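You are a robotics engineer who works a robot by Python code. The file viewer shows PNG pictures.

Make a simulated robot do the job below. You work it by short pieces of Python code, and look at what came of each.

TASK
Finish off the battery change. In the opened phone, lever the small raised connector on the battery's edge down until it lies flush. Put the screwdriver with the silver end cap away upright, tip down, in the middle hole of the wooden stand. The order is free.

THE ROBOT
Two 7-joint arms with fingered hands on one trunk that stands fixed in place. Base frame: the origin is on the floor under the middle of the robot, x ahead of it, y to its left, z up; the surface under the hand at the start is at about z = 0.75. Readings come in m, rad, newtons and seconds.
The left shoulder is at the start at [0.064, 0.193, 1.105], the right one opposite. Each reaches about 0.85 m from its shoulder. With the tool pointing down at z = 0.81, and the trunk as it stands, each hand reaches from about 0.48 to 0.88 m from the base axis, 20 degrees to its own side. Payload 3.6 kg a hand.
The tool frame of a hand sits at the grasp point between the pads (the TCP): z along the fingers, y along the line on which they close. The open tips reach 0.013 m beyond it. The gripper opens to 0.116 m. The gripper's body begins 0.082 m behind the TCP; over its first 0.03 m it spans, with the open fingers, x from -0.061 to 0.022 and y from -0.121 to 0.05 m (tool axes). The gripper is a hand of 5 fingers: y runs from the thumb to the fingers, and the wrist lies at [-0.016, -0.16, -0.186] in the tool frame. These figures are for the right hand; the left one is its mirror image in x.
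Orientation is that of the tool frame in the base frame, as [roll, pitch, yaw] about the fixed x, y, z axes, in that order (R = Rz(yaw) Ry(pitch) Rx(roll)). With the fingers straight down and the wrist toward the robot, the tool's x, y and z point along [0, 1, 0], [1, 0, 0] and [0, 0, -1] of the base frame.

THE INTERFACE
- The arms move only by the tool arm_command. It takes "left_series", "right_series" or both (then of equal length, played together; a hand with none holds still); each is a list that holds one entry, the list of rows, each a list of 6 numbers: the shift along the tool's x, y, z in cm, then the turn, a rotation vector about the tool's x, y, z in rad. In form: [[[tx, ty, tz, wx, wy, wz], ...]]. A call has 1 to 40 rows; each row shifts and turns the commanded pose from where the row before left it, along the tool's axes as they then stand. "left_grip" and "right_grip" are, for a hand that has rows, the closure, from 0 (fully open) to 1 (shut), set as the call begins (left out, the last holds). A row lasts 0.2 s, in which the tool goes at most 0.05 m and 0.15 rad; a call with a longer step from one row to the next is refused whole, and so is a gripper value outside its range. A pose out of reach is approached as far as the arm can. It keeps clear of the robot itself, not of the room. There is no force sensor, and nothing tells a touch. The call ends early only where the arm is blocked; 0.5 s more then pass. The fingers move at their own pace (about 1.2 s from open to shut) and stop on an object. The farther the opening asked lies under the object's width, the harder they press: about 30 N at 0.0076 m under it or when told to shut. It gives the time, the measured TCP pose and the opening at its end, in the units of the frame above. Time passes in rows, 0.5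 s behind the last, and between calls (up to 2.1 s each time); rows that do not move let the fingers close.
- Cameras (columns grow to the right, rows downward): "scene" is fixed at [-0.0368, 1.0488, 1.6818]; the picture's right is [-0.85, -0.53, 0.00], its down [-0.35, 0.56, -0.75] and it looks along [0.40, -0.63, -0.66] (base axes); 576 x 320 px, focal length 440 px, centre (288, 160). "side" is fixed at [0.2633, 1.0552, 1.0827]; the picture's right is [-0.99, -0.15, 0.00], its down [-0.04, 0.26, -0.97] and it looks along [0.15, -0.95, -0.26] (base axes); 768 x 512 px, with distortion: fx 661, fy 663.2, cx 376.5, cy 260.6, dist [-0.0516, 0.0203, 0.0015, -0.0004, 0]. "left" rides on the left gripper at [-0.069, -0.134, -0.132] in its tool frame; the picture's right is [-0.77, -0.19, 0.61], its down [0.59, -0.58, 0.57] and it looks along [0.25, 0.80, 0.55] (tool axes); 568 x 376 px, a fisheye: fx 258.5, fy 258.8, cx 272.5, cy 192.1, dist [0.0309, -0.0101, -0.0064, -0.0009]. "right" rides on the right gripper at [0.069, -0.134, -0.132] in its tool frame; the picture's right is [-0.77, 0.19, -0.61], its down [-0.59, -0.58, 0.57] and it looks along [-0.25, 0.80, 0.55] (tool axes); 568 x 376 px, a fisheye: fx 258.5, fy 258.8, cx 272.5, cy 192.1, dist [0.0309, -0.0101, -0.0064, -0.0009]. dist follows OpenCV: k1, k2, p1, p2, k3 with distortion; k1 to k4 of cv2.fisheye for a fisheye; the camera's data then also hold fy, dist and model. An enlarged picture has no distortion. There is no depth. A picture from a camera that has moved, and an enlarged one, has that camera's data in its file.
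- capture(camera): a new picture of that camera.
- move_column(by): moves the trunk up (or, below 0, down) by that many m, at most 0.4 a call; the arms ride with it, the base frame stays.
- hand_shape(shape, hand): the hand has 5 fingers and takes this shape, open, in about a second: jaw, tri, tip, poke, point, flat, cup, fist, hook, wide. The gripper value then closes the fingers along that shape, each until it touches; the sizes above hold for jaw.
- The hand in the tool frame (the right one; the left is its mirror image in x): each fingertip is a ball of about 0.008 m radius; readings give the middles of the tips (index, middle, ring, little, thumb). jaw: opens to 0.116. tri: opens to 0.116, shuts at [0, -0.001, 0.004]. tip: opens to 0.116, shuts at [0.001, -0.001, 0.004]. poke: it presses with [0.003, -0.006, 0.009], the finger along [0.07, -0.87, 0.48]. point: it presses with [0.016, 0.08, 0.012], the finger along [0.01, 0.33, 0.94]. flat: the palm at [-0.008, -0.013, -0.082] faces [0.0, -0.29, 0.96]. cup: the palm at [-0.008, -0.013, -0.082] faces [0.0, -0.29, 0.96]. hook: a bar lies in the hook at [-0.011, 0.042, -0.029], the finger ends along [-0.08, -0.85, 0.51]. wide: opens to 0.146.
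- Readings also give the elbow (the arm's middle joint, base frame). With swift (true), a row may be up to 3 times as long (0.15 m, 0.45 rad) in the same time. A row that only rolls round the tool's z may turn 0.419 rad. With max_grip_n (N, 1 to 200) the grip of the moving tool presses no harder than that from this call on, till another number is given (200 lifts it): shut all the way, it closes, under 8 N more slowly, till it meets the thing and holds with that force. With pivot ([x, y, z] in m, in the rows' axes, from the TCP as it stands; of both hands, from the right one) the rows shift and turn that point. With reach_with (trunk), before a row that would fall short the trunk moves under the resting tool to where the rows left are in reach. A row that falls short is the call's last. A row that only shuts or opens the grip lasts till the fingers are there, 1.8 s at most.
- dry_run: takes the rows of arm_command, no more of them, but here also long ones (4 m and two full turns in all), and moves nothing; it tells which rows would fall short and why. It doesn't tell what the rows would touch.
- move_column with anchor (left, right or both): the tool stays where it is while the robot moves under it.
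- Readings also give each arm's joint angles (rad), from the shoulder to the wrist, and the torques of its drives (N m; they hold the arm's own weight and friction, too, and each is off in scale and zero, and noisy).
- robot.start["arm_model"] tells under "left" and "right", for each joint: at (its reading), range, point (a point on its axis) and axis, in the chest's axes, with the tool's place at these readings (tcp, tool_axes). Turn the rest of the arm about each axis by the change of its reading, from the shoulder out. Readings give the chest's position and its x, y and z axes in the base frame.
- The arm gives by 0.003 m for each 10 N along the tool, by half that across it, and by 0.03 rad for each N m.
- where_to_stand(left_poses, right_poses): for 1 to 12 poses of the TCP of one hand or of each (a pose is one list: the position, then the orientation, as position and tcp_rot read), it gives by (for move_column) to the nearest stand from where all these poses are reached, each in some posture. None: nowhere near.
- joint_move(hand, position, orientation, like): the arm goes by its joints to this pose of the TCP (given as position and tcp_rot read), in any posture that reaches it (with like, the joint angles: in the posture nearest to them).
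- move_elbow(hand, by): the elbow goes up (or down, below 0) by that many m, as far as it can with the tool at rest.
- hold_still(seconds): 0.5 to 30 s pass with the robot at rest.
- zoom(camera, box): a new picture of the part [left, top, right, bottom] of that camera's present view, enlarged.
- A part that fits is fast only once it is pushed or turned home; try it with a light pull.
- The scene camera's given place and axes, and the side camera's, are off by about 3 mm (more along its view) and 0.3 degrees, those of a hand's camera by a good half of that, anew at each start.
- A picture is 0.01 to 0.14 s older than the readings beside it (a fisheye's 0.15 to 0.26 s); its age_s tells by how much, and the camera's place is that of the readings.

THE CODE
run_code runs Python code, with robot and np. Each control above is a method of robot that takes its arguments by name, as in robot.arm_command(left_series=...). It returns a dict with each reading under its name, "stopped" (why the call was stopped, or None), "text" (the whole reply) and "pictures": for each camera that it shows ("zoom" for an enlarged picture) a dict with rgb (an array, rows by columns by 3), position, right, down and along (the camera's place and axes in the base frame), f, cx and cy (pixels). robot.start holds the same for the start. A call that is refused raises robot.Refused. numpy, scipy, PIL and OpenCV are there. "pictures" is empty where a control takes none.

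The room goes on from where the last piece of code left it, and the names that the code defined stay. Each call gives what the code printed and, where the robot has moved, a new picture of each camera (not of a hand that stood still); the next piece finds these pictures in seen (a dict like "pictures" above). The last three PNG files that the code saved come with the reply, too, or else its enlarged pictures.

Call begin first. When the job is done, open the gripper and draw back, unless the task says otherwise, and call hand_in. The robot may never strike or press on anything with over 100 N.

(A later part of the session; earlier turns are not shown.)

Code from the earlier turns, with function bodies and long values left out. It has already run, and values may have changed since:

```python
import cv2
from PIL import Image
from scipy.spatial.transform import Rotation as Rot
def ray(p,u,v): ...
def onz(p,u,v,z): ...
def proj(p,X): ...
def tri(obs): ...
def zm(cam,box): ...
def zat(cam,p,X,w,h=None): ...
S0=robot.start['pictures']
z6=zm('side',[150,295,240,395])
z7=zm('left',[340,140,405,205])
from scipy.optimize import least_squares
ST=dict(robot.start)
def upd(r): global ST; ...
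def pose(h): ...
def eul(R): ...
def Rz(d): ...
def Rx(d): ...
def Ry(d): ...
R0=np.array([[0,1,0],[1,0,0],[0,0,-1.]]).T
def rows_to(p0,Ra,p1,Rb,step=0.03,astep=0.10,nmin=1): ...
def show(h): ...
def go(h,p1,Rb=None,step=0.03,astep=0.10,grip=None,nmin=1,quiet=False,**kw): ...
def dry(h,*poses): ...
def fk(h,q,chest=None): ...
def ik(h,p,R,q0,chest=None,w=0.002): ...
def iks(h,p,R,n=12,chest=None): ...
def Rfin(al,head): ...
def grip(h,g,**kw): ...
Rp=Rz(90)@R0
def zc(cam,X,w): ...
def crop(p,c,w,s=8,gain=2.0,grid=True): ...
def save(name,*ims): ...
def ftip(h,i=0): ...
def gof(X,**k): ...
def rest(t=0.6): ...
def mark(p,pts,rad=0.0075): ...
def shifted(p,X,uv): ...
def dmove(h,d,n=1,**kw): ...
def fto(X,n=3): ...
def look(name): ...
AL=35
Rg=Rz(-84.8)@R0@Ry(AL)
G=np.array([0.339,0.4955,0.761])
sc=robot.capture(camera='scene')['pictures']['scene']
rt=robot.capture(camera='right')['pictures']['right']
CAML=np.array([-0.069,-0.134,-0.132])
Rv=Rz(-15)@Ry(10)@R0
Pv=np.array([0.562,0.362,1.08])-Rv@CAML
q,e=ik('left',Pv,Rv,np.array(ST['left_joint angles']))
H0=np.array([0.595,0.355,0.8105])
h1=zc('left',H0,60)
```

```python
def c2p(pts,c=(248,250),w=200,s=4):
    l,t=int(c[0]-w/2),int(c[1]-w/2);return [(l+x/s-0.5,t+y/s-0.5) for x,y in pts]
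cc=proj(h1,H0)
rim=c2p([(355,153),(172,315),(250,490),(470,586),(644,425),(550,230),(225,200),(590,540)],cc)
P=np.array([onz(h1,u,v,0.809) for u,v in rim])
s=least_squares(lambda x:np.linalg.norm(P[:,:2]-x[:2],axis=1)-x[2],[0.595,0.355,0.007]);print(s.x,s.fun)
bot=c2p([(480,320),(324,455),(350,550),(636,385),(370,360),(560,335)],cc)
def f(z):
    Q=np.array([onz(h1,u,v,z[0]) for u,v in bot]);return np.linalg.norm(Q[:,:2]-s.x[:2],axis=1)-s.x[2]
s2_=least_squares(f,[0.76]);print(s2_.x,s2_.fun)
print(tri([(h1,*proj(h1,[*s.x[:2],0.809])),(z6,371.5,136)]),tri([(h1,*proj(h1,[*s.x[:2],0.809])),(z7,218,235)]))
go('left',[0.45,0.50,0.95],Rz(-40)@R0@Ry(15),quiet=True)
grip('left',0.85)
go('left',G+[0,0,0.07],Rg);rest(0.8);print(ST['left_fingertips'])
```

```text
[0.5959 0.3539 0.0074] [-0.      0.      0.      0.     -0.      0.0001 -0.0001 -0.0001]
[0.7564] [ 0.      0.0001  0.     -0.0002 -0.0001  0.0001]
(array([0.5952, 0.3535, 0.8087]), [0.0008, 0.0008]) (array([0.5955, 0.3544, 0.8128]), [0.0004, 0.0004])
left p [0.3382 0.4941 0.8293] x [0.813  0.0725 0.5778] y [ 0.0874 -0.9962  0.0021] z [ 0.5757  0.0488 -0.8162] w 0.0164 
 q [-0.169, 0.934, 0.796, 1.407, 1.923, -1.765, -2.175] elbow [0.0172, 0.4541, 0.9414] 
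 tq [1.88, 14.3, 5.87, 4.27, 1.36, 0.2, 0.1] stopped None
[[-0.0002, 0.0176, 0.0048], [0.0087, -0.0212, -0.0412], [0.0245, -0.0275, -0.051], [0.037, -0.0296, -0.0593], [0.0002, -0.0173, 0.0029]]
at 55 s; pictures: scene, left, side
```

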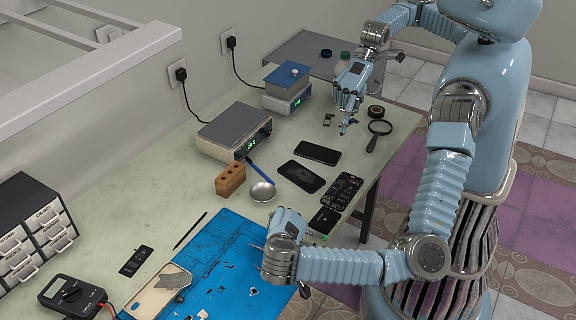

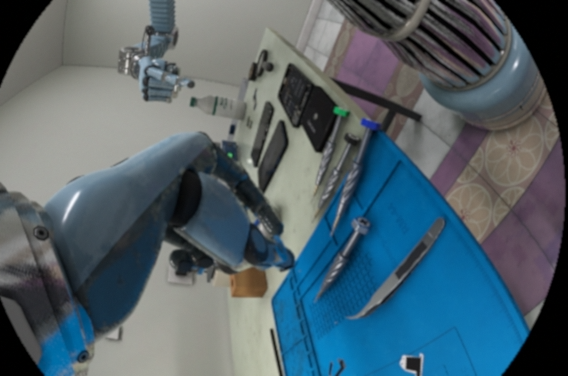

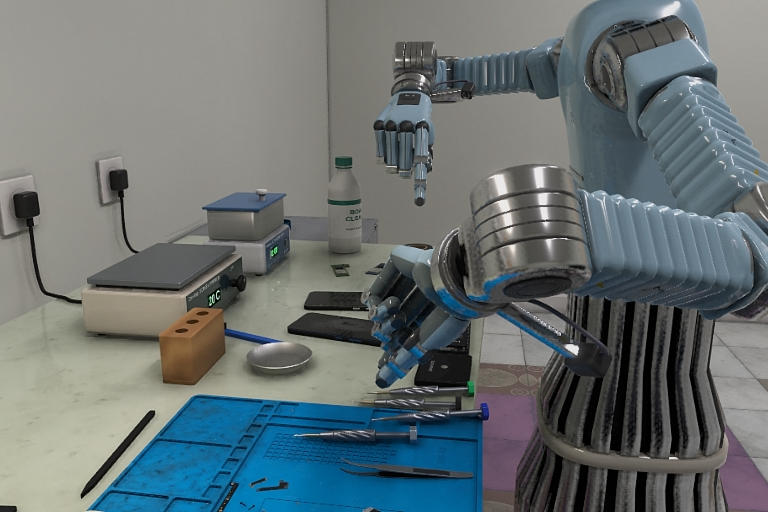

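```python
go('right',[0.45,0.22,0.90],Rp)
def pinch():
    p,R=pose('left');f=np.array(ST['left_fingertips']);return p+R@f[0],p+R@f[4]
PC=np.array([0,0,0.004])
go('left',G+[0,0,0.028]-Rg@PC,Rg,step=0.015);rest(0.8)
I,T=pinch();print(I,T)
Gm=G+[0.01,0,0.012]
gl=zc('left',Gm,110);gr=zc('right',Gm,50);gs=zc('side',Gm,150)
save('c1.png',mark(gl,[I,T]),mark(gr,[I,T]));save('c2.png',mark(gs,[I,T]))
```

```text
right p [0.4509 0.2213 0.9004] x [-1.     -0.0006 -0.007 ] y [-0.0006  1.     -0.0006] z [ 0.007  -0.0006 -1.    ] w 0.0 
 q [1.484, 0.478, -1.136, 1.648, 1.524, -0.846, -0.19] elbow [0.3993, -0.2204, 1.0638] 
 tq [16.62, 3.2, 6.38, 1.63, 0.08, 1.46, -0.22] stopped None
left p [0.338  0.4957 0.7955] x [0.8187 0.0731 0.5696] y [ 0.0909 -0.9959 -0.003 ] z [ 0.567   0.0542 -0.8219] w 0.0164 
 q [-0.152, 0.899, 0.749, 1.349, 1.871, -1.747, -2.253] elbow [0.0211, 0.4464, 0.931] 
 tq [1.22, 13.16, 5.38, 5.15, 1.45, 0.08, 0.11] stopped None
[0.3421 0.4785 0.7915] [0.3381 0.5132 0.7934]
at 59 s; pictures: scene, right, left, side, c1.png, c2.png
```

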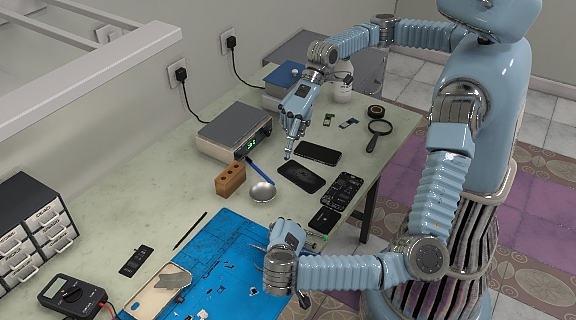

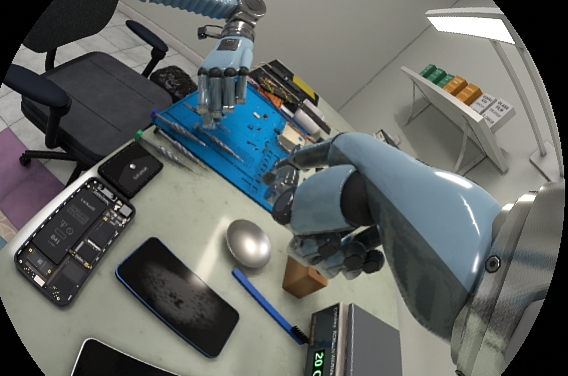

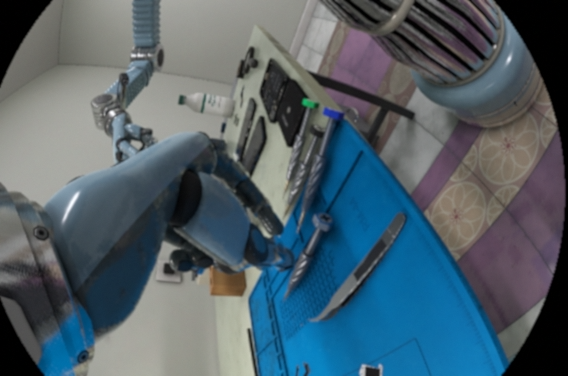

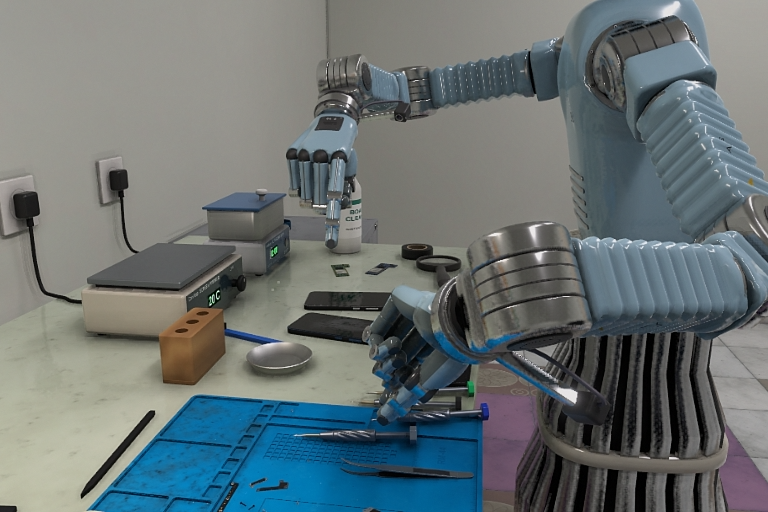

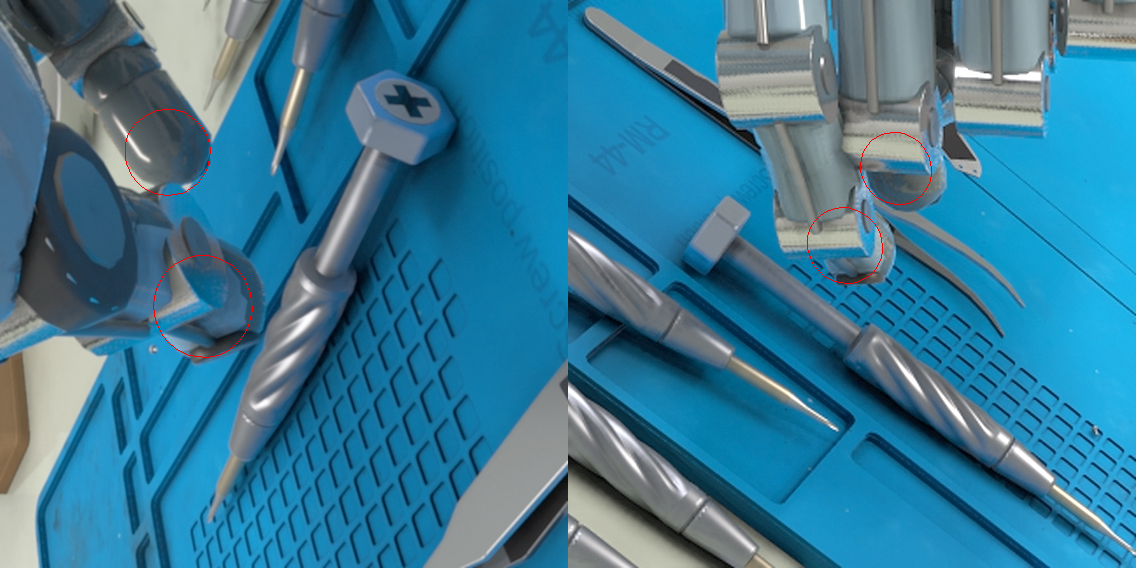

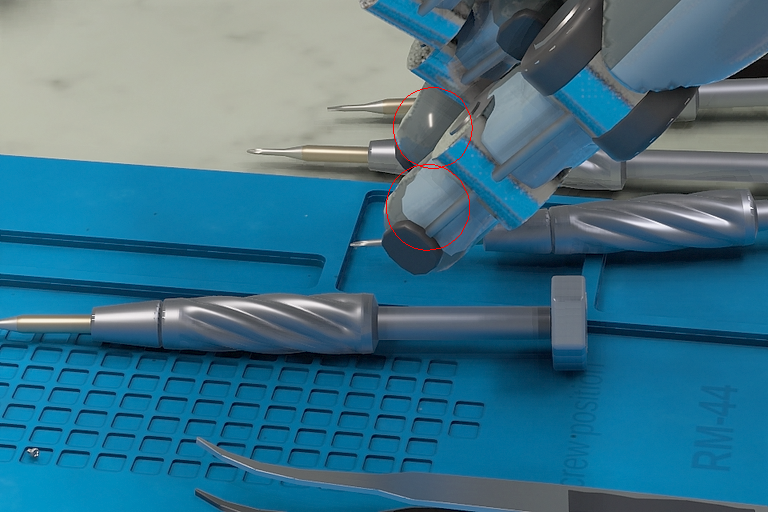

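```python
def sh(p,d):
    q=dict(p);q['cx']=p['cx']+d[0];q['cy']=p['cy']+d[1];return q
for lab,(A,B,C) in {'raw':(gs,gl,gr),'cor':(sh(gs,(1,7)),sh(gl,(2,-5)),sh(gr,(9,4)))}.items():
    print(lab)
    print(' bodyend',tri([(A,377,323),(B,332,266),(C,289,345)]))
    print(' cone',tri([(A,92,323),(B,240,455),(C,482,486)]))
    print(' cap',tri([(A,569,323),(B,401,117),(C,149,236)]))
    print(' bluetip',tri([(A,351,244),(B,274,174),(C,270,430)]))
    print(' screw',tri([(A,33,453),(C,527,430)]))
    print(' tweezer',tri([(A,196,492),(C,436,336)]))
```

```text
raw
 bodyend (array([0.3514, 0.4961, 0.7606]), [0.0018, 0.0016, 0.0029])
 cone (array([0.4043, 0.502 , 0.7595]), [0.0017, 0.0009, 0.0018])
 cap (array([0.3154, 0.4938, 0.7625]), [0.0016, 0.0017, 0.0026])
 bluetip (array([0.3607, 0.4668, 0.7605]), [0.0015, 0.0015, 0.0025])
 screw (array([0.4061, 0.5416, 0.7551]), [0.0016, 0.0016])
 tweezer (array([0.3752, 0.5496, 0.7551]), [0.0017, 0.0017])
cor
 bodyend (array([0.3509, 0.4962, 0.7611]), [0.0008, 0.0005, 0.0012])
 cone (array([0.4036, 0.5023, 0.7601]), [0.0004, 0.0005, 0.0002])
 cap (array([0.315 , 0.4935, 0.7629]), [0.0007, 0.0005, 0.0009])
 bluetip (array([0.3603, 0.4668, 0.761 ]), [0.0005, 0.0003, 0.0007])
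 screw (array([0.4051, 0.5405, 0.7556]), [0.0002, 0.0002])
 tweezer (array([0.3743, 0.5482, 0.7555]), [0.0004, 0.0004])
at 59 s; pictures: none, as the robot has not moved
```

```python
ax=np.array([np.cos(np.radians(5.6)),np.sin(np.radians(5.6)),0])
Rg2=Rot.from_rotvec(-np.radians(4)*ax).as_matrix()@Rz(-84.4)@R0@Ry(AL)
G=np.array([0.336,0.4952,0.762])
def pc_tool():
    f=np.array(ST['left_fingertips']);return (f[0]+f[4])/2
go('left',G+[0,0,0.020]-Rg2@pc_tool(),Rg2,step=0.01,astep=0.04,quiet=True);rest(0.5);print(pinch())
go('left',G+[0,0,0.007]-Rg2@pc_tool(),Rg2,step=0.004);rest(0.8)
I,T=pinch();print(I,T,(I+T)/2)
def look3(X,wl=100,wr=46,ws=130,pts=None):
    gl=zc('left',X,wl);gr=zc('right',X,wr);gs=zc('side',X,ws)
    pts=pinch() if pts is None else pts
    save('c1.png',mark(gl,pts),mark(gr,pts));save('c2.png',mark(gs,pts));return gs,gl,gr
gs,gl,gr=look3(G+[0.005,0,0.004])
```

```text
(array([0.3382, 0.4789, 0.7807]), array([0.334 , 0.5136, 0.7802]))
left p [0.3316 0.4949 0.773 ] x [0.8124 0.1211 0.5704] y [ 0.0987 -0.9926  0.0702] z [ 0.5747 -0.0007 -0.8184] w 0.0164 
 q [-0.126, 0.867, 0.73, 1.25, 1.885, -1.773, -2.314] elbow [0.0246, 0.4414, 0.9243] 
 tq [1.6, 13.85, 5.04, 4.78, 1.5, -0.05, 0.05] stopped None
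[0.3359 0.4774 0.7702] [0.3317 0.5121 0.7695] [0.3338 0.4947 0.7699]
at 63 s; pictures: scene, left, side, c1.png, c2.png
```

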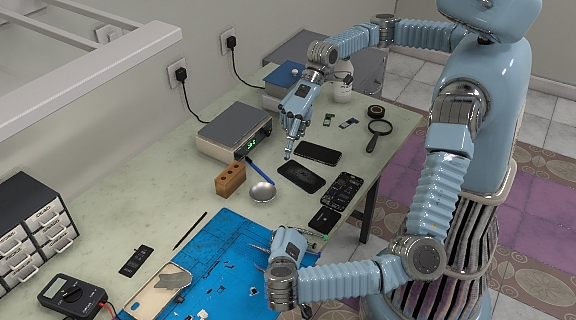

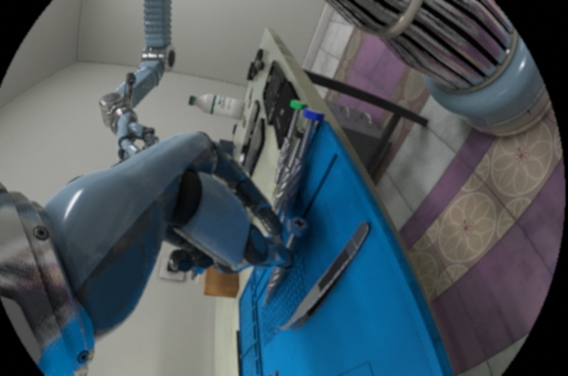

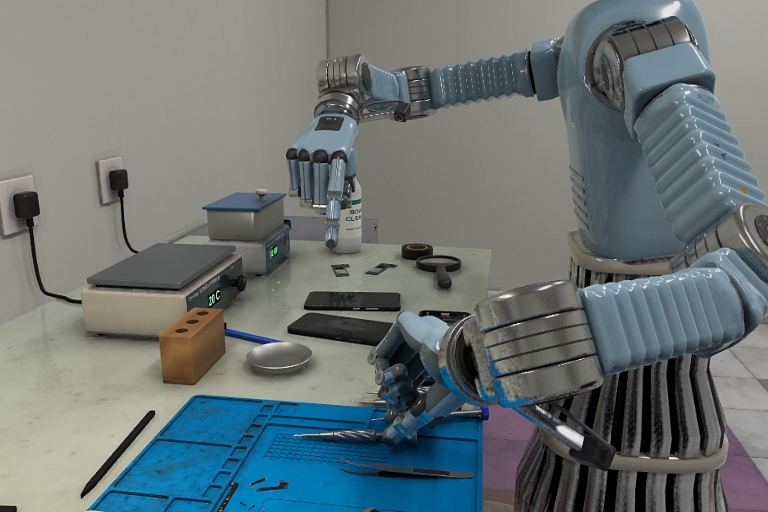

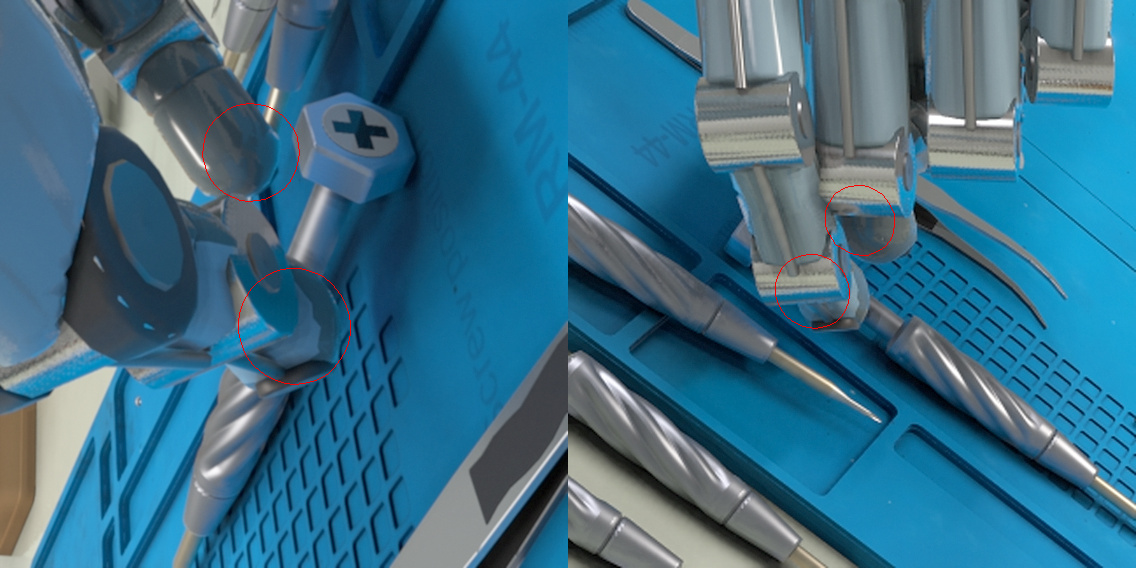

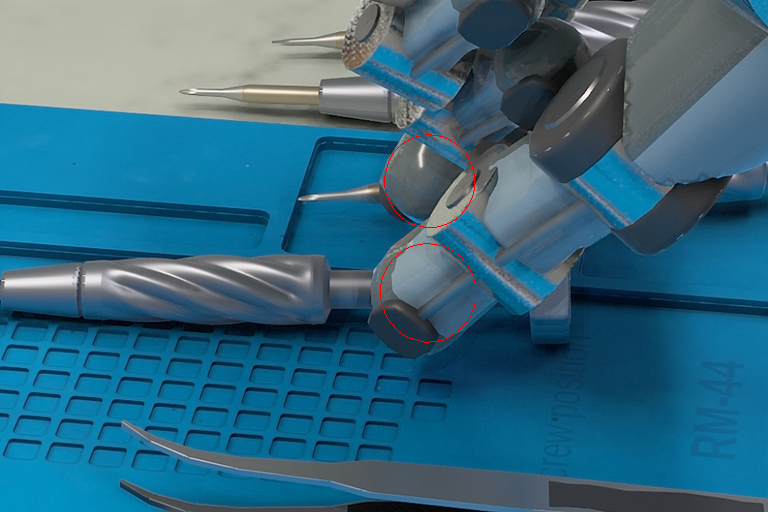

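```python
Ib=tri([(gs,430,180),(gl,233,149),(gr,258,293)]);Tb=tri([(gs,422,295),(gl,288,326),(gr,311,226)])
print(Ib,Tb,(Ib[0]+Tb[0])/2)
print('cone',tri([(gs,0,291),(gl,193,533),(gr,521,478)]))
print('cap',tri([(gs,550,290),(gl,358,146)]))
print('bodyend',tri([(gs,330,290),(gr,333,340)]))
save('c1.png',crop(gl,(290,250),300,2,1.5),crop(gr,(280,280),200,3,1.5))
```

```text
(array([0.337 , 0.4774, 0.7717]), [0.0017, 0.0013, 0.0015]) (array([0.3337, 0.5124, 0.77  ]), [0.0014, 0.0013, 0.0023]) [0.3353 0.4949 0.7708]
cone (array([0.4045, 0.503 , 0.7598]), [0.0019, 0.0016, 0.001])
cap (array([0.3139, 0.4953, 0.763 ]), [0.0009, 0.0009])
bodyend (array([0.3521, 0.4978, 0.7603]), [0.0025, 0.0025])
at 63 s; pictures: c1.png
```

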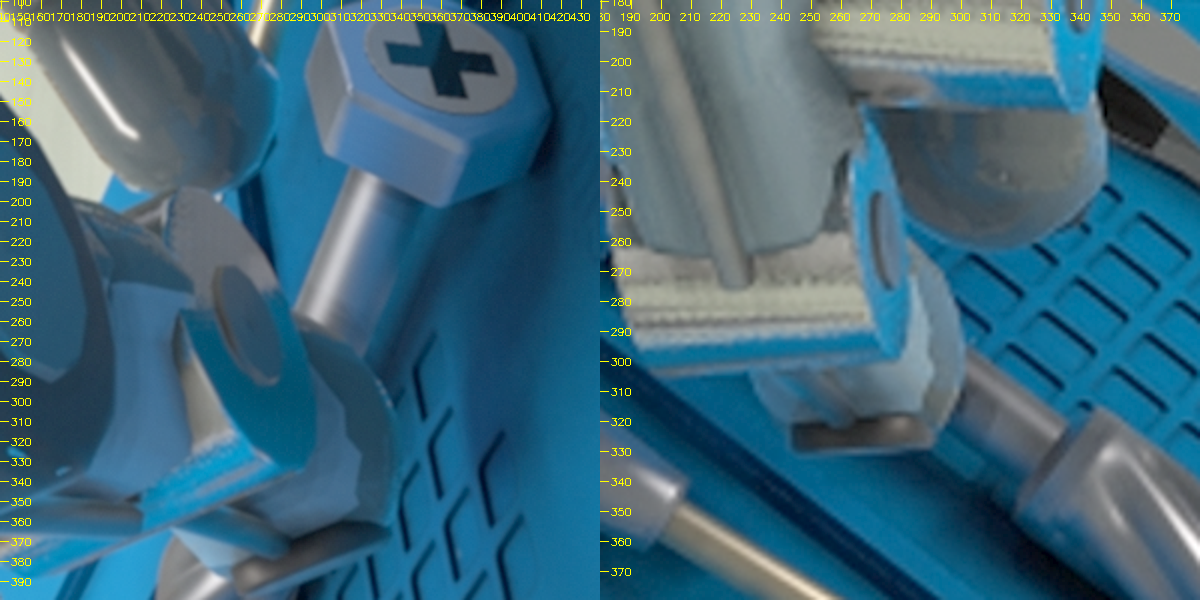

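```python
dmove('left',[0.001,0.0013,-0.0075],4);rest(0.8);I,T=pinch();print(I,T,(I+T)/2,ST['left_fingertips'],ST['left_joint torques'])
gs,gl,gr=look3(G+[0.005,0,0.004])
```

```text
[0.338  0.4769 0.7659] [0.3345 0.5118 0.7645] [0.3363 0.4944 0.7652] [[-0.0002, 0.0176, 0.0048], [0.0087, -0.0212, -0.0412], [0.0245, -0.0275, -0.051], [0.037, -0.0296, -0.0593], [0.0003, -0.0175, 0.004]] [-0.07, 12.45, 4.75, 4.55, 0.81, -0.01, 0.17]
at 64 s; pictures: scene, left, side, c1.png, c2.png
```

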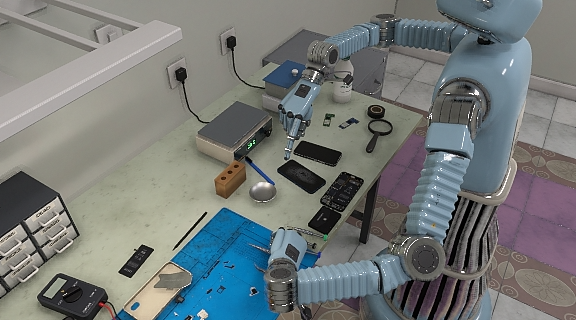

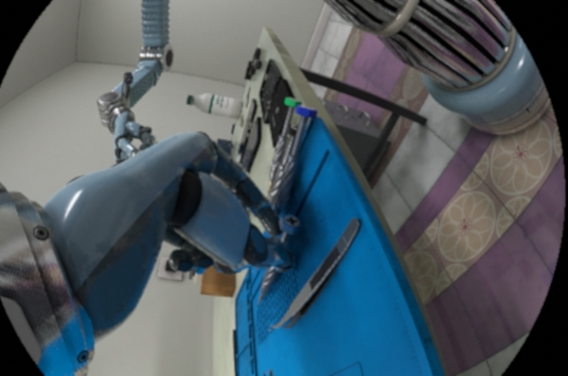

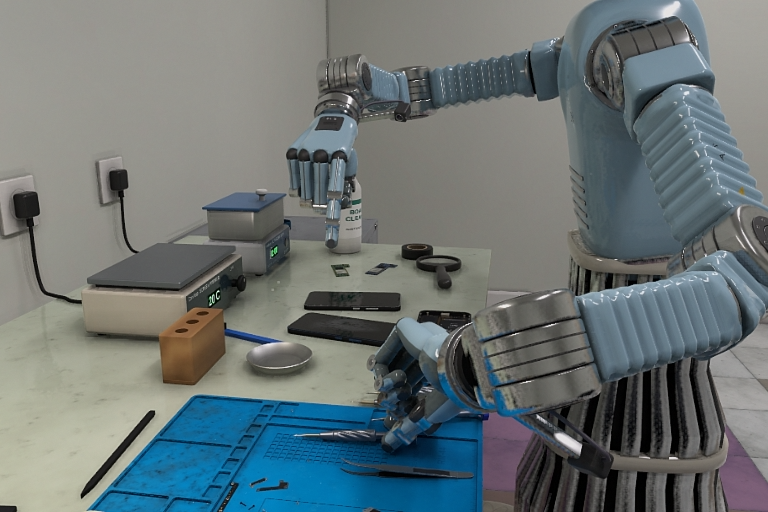

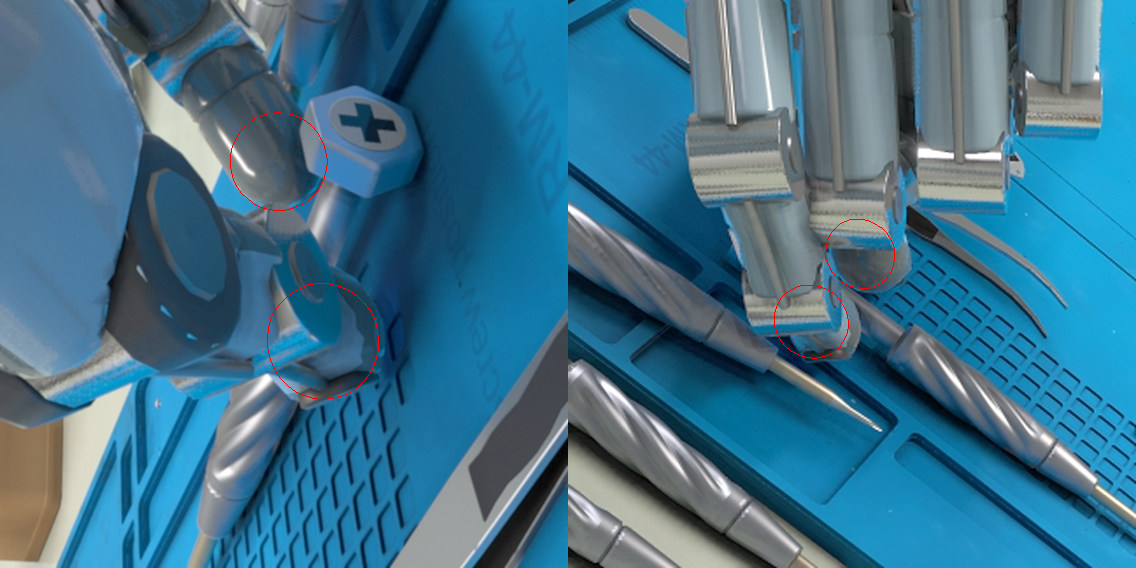

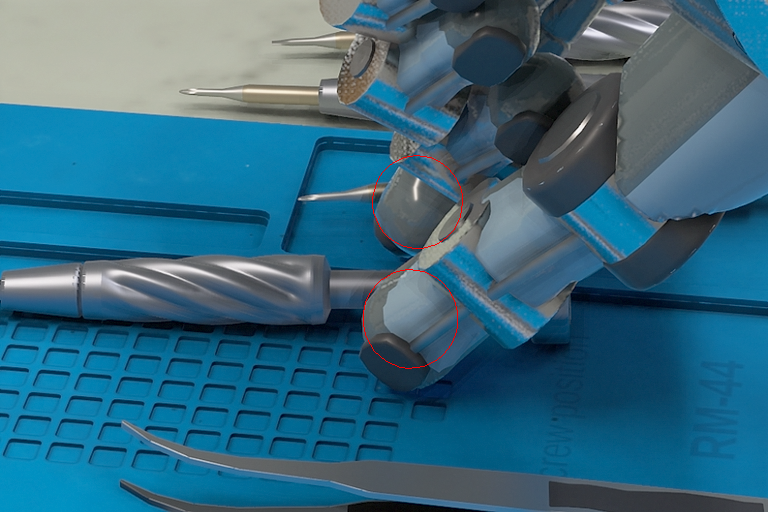

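```python
def dpose(h,d,rv=(0,0,0),about=None,n=2,**kw):
    p,R=pose(h);dR=Rot.from_rotvec(np.array(rv,float)).as_matrix()
    c=p if about is None else np.array(about)
    p1=c+dR@(p-c)+np.array(d);R1=dR@R
    rows=rows_to(p,R,p1,R1,1,1,n)
    return upd(robot.arm_command(**{h+'_series':[rows]},**kw))
dpose('left',[0,0.001,0.0008],np.radians(2)*ax,about=T,n=3);rest(0.5);print(pinch(),ST['left_joint torques'])
r=grip('left',0.90,max_grip_n=12);rest(0.5);print(ST['left_width'],ST['left_fingertips'],pinch(),ST['left_joint torques'])
gs,gl,gr=look3(G+[0.005,0,0.004])
```

```text
(array([0.3391, 0.4782, 0.7631]), array([0.3354, 0.5207, 0.7614])) [1.38, 13.84, 5.06, 4.04, 0.93, 0.15, 0.0]
0.0136 [[0.0007, 0.0158, 0.0042], [0.0099, -0.0221, -0.044], [0.0261, -0.028, -0.0627], [0.0375, -0.0285, -0.0703], [-0.0019, -0.0123, 0.0041]] (array([0.3381, 0.4789, 0.765 ]), array([0.3333, 0.5066, 0.7625])) [-0.99, 14.23, 5.88, 3.34, -0.29, 0.88, 0.04]
at 67 s; pictures: scene, side, c1.png, c2.png
```

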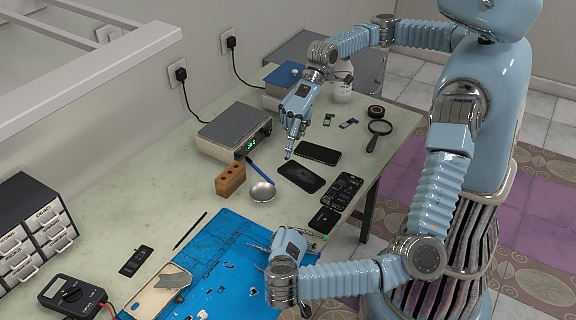

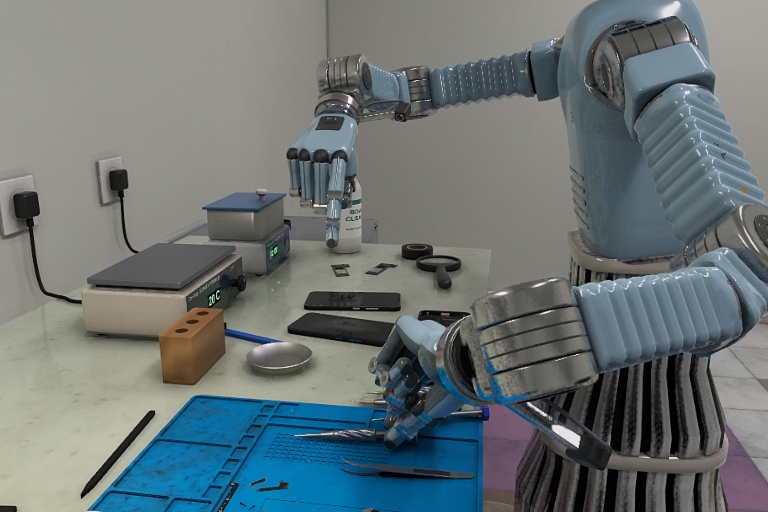

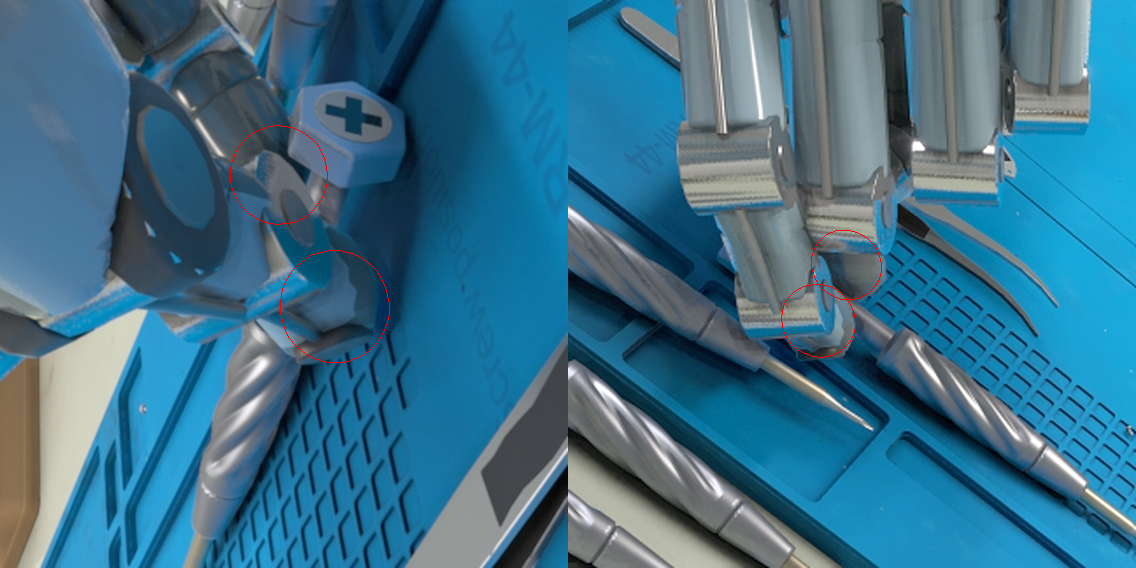

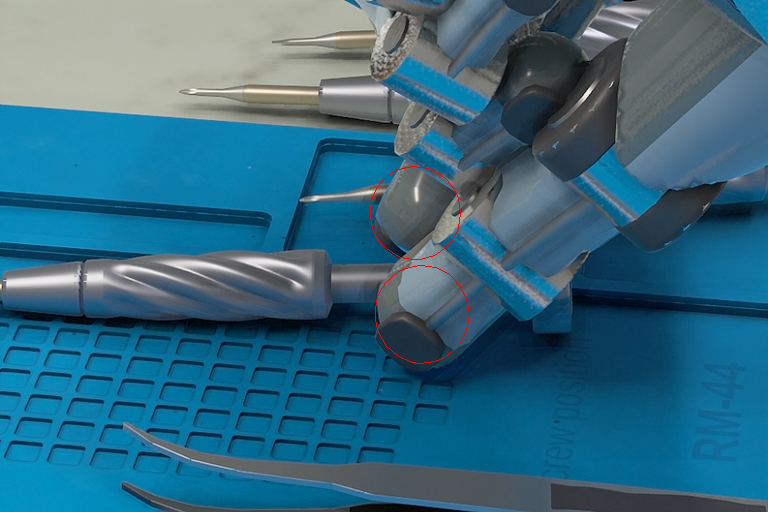

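```python
show('left')
dmove('left',[0,0,0.0015],2);rest(0.8);show('left');print(ST['left_fingertips'],pinch())
gs,gl,gr=look3(G+[0.005,0,0.004])
```

```text
left p [0.3337 0.4945 0.7674] x [0.8154 0.0991 0.5704] y [ 0.0931 -0.9949  0.0399] z [ 0.5714  0.0206 -0.8204] w 0.0136 
 q [-0.126, 0.866, 0.719, 1.26, 1.862, -1.761, -2.328] elbow [0.0255, 0.4438, 0.9225] 
 tq [-0.99, 14.23, 5.88, 3.34, -0.29, 0.88, 0.04] stopped None
left p [0.3326 0.4978 0.7683] x [0.8164 0.1001 0.5688] y [ 0.0947 -0.9947  0.0391] z [ 0.5697  0.0219 -0.8216] w 0.012 
 q [-0.129, 0.871, 0.726, 1.262, 1.862, -1.761, -2.325] elbow [0.0262, 0.4432, 0.9187] 
 tq [1.08, 12.71, 4.1, 5.05, 1.39, -0.28, 0.16] stopped None
[[0.0, 0.0127, 0.0031], [0.0094, -0.0206, -0.043], [0.0249, -0.0257, -0.0521], [0.0365, -0.0286, -0.0604], [-0.0014, -0.0147, 0.0037]] (array([0.3356, 0.4852, 0.7663]), array([0.3322, 0.5124, 0.7639]))
at 72 s; pictures: scene, side, c1.png, c2.png
```

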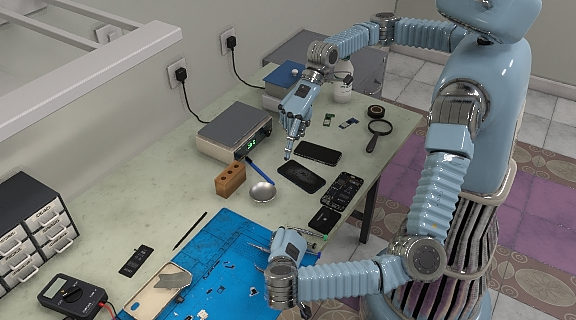

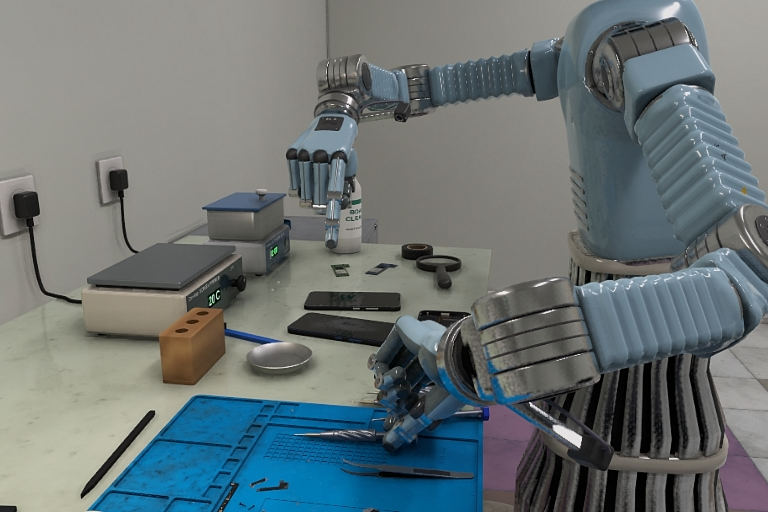

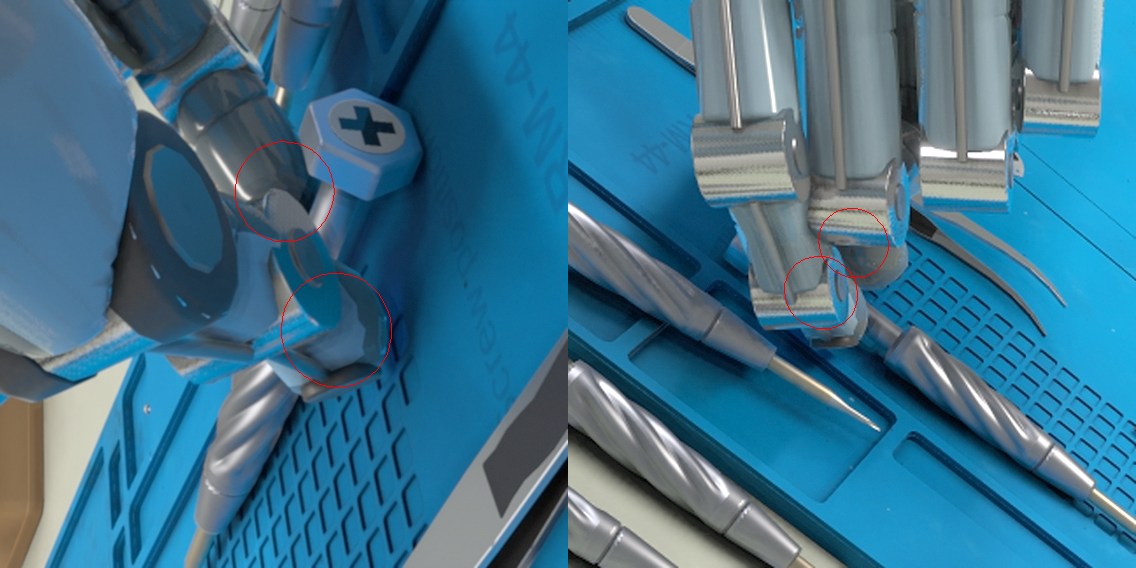

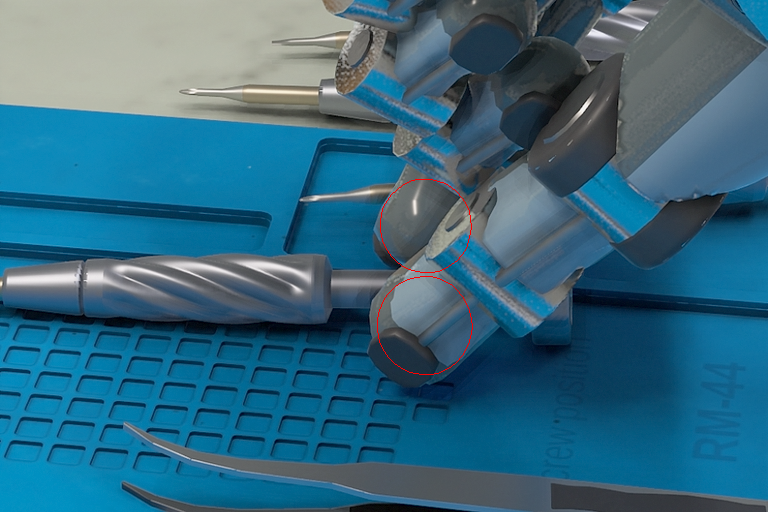

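```python
dmove('left',[0,-0.001,0],1)
r=grip('left',1.0,max_grip_n=12);rest(0.8);show('left');print(ST['left_fingertips'],pinch())
gs,gl,gr=look3(G+[0.005,0,0.004])
```

```text
left p [0.333  0.4952 0.7678] x [0.817  0.1002 0.5679] y [ 0.0959 -0.9947  0.0375] z [ 0.5687  0.0238 -0.8222] w 0.0004 
 q [-0.131, 0.869, 0.726, 1.267, 1.862, -1.759, -2.321] elbow [0.0228, 0.4425, 0.9204] 
 tq [0.95, 13.45, 4.64, 4.67, 1.22, -0.22, 0.05] stopped None
[[-0.0013, 0.0066, 0.0035], [0.0094, -0.0161, -0.0463], [0.026, -0.0271, -0.0586], [0.037, -0.0281, -0.0681], [-0.0024, -0.009, 0.0031]] (array([0.3346, 0.4886, 0.7644]), array([0.3319, 0.504 , 0.7636]))
at 79 s; pictures: scene, left, side, c1.png, c2.png
```

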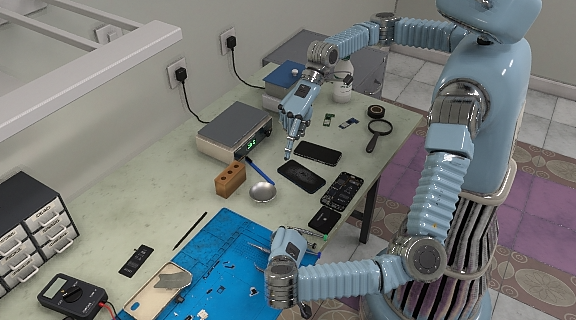

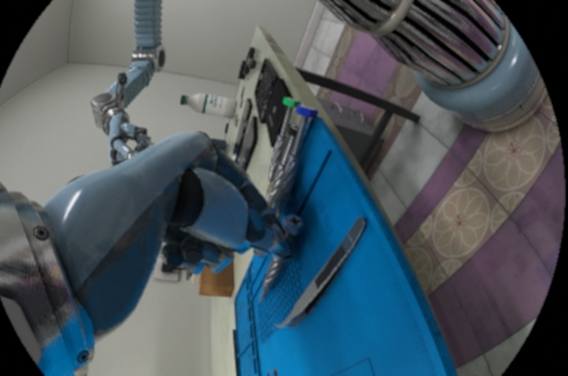

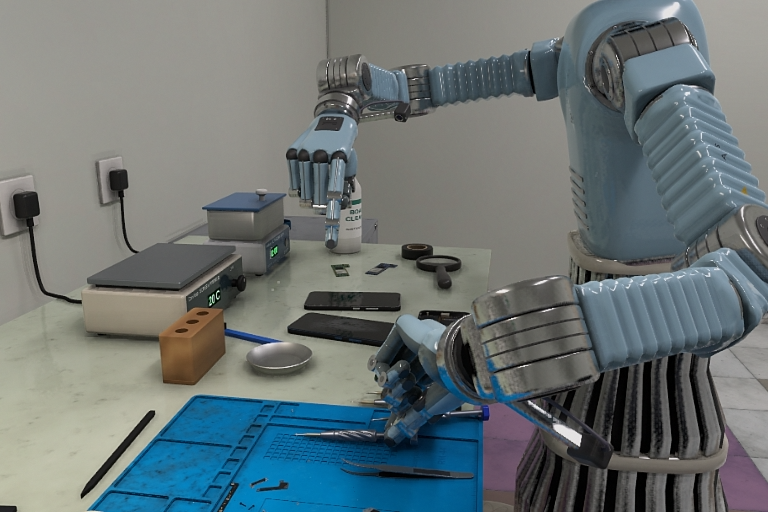

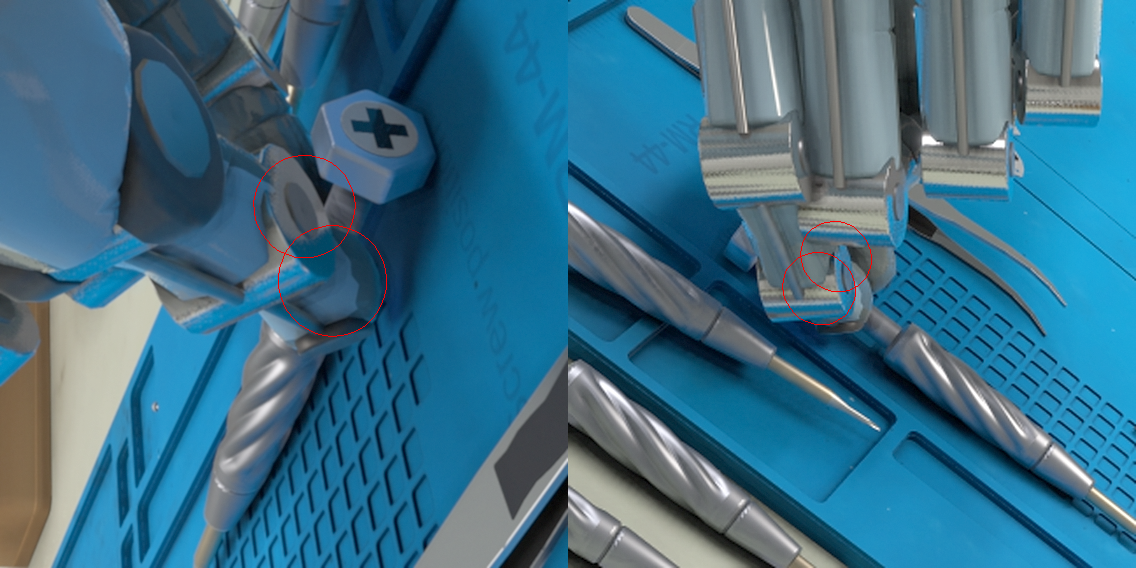

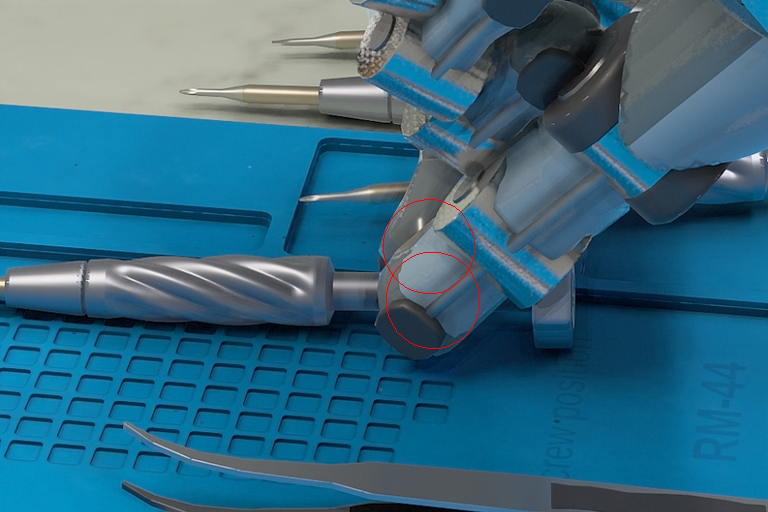

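```python
dmove('left',[0,0,0.012],5);rest(1.0);show('left');print(ST['left_fingertips'],pinch())
gs,gl,gr=look3(G+[0.03,0,0.008],wl=130,wr=70,ws=170)
```

```text
left p [0.3334 0.4954 0.7795] x [0.8159 0.0992 0.5696] y [ 0.0954 -0.9948  0.0366] z [ 0.5702  0.0244 -0.8211] w 0.0 
 q [-0.14, 0.876, 0.742, 1.295, 1.876, -1.765, -2.29] elbow [0.0217, 0.444, 0.9244] 
 tq [1.17, 12.94, 5.37, 4.86, 1.43, 0.07, 0.07] stopped None
[[-0.0016, 0.0039, 0.0054], [0.0081, -0.0155, -0.0483], [0.0263, -0.0258, -0.0615], [0.0372, -0.0286, -0.0682], [-0.0021, -0.0055, 0.002]] (array([0.3355, 0.4915, 0.7743]), array([0.3323, 0.5007, 0.7765]))
at 81 s; pictures: scene, left, side, c1.png, c2.png
```

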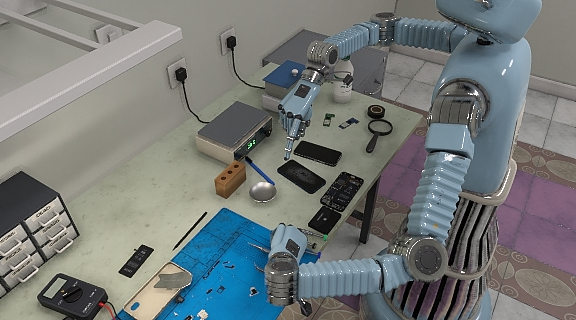

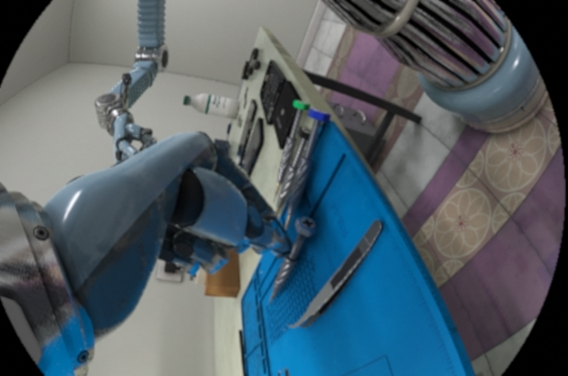

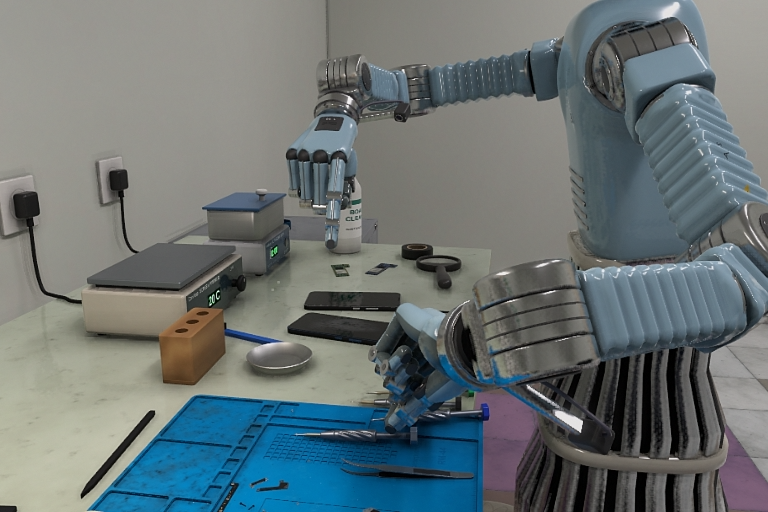

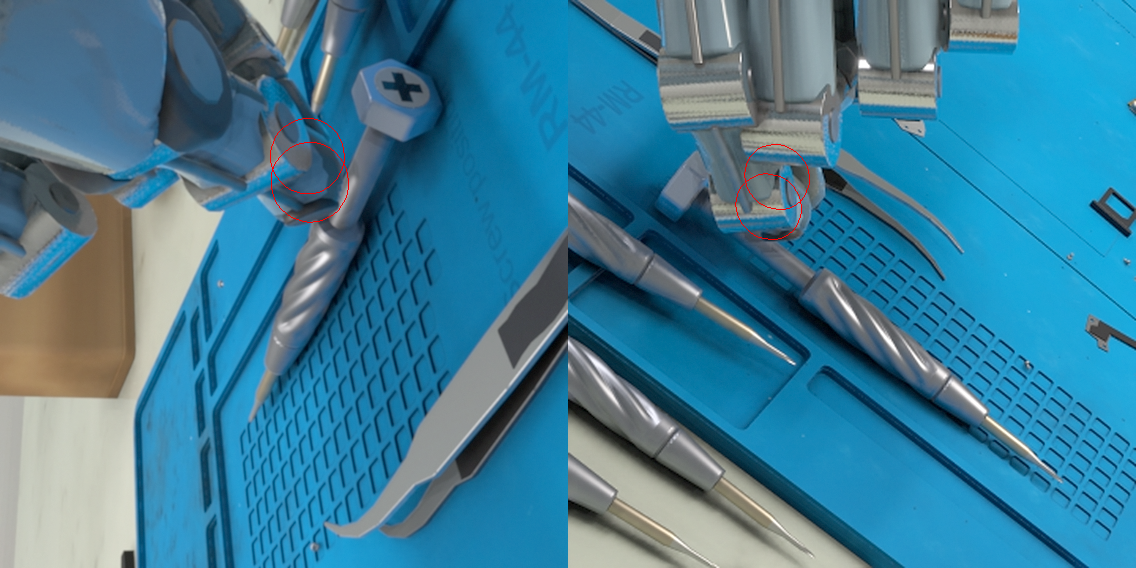

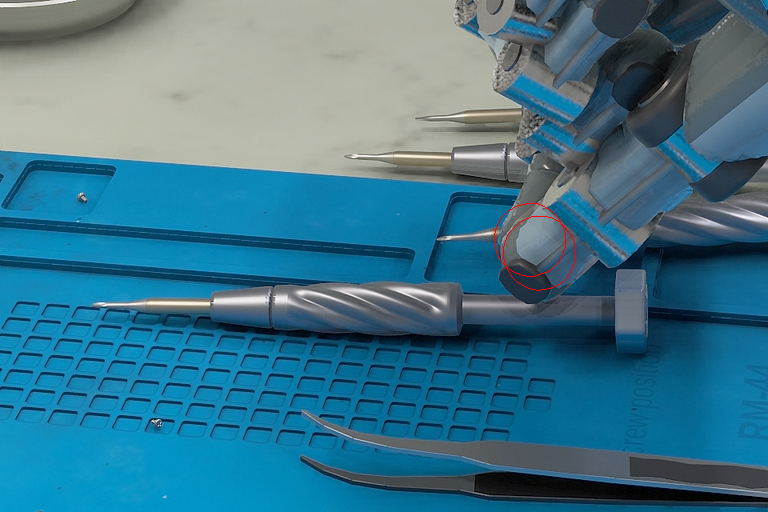

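```python
dmove('left',[0,0,0.01],2)
r=grip('left',0.80);rest(0.6);print(ST['left_width'],ST['left_fingertips'])
G=np.array([0.3605,0.4980,0.7610])
Rg3=Rot.from_rotvec(-np.radians(2)*ax).as_matrix()@Rz(-84.4)@R0@Ry(AL)
go('left',G+[0,0,0.022]-Rg3@pc_tool(),Rg3,step=0.01,astep=0.04,quiet=True);rest(0.5);print(pinch())
go('left',G+[0,0,0.008]-Rg3@pc_tool(),Rg3,step=0.004);rest(0.8);print(pinch())
gs,gl,gr=look3(G+[0.0,0,0.004])
```

```text
0.0161 [[0.0003, 0.0187, 0.0039], [0.01, -0.0203, -0.0413], [0.0257, -0.0255, -0.0505], [0.0368, -0.0291, -0.0606], [-0.0002, -0.0219, 0.0062]]
(array([0.3618, 0.4783, 0.7847]), array([0.3576, 0.5171, 0.7817]))
left p [0.3576 0.498  0.7719] x [0.811  0.106  0.5753] y [ 0.1041 -0.9939  0.0365] z [ 0.5757  0.0303 -0.8171] w 0.0235 
 q [-0.075, 0.895, 0.681, 1.23, 1.861, -1.73, -2.309] elbow [0.043, 0.4442, 0.9236] 
 tq [3.0, 14.05, 5.17, 4.58, 1.41, 0.02, 0.03] stopped None
(array([0.3622, 0.4795, 0.7698]), array([0.3577, 0.5182, 0.7667]))
at 87 s; pictures: scene, left, side, c1.png, c2.png
```

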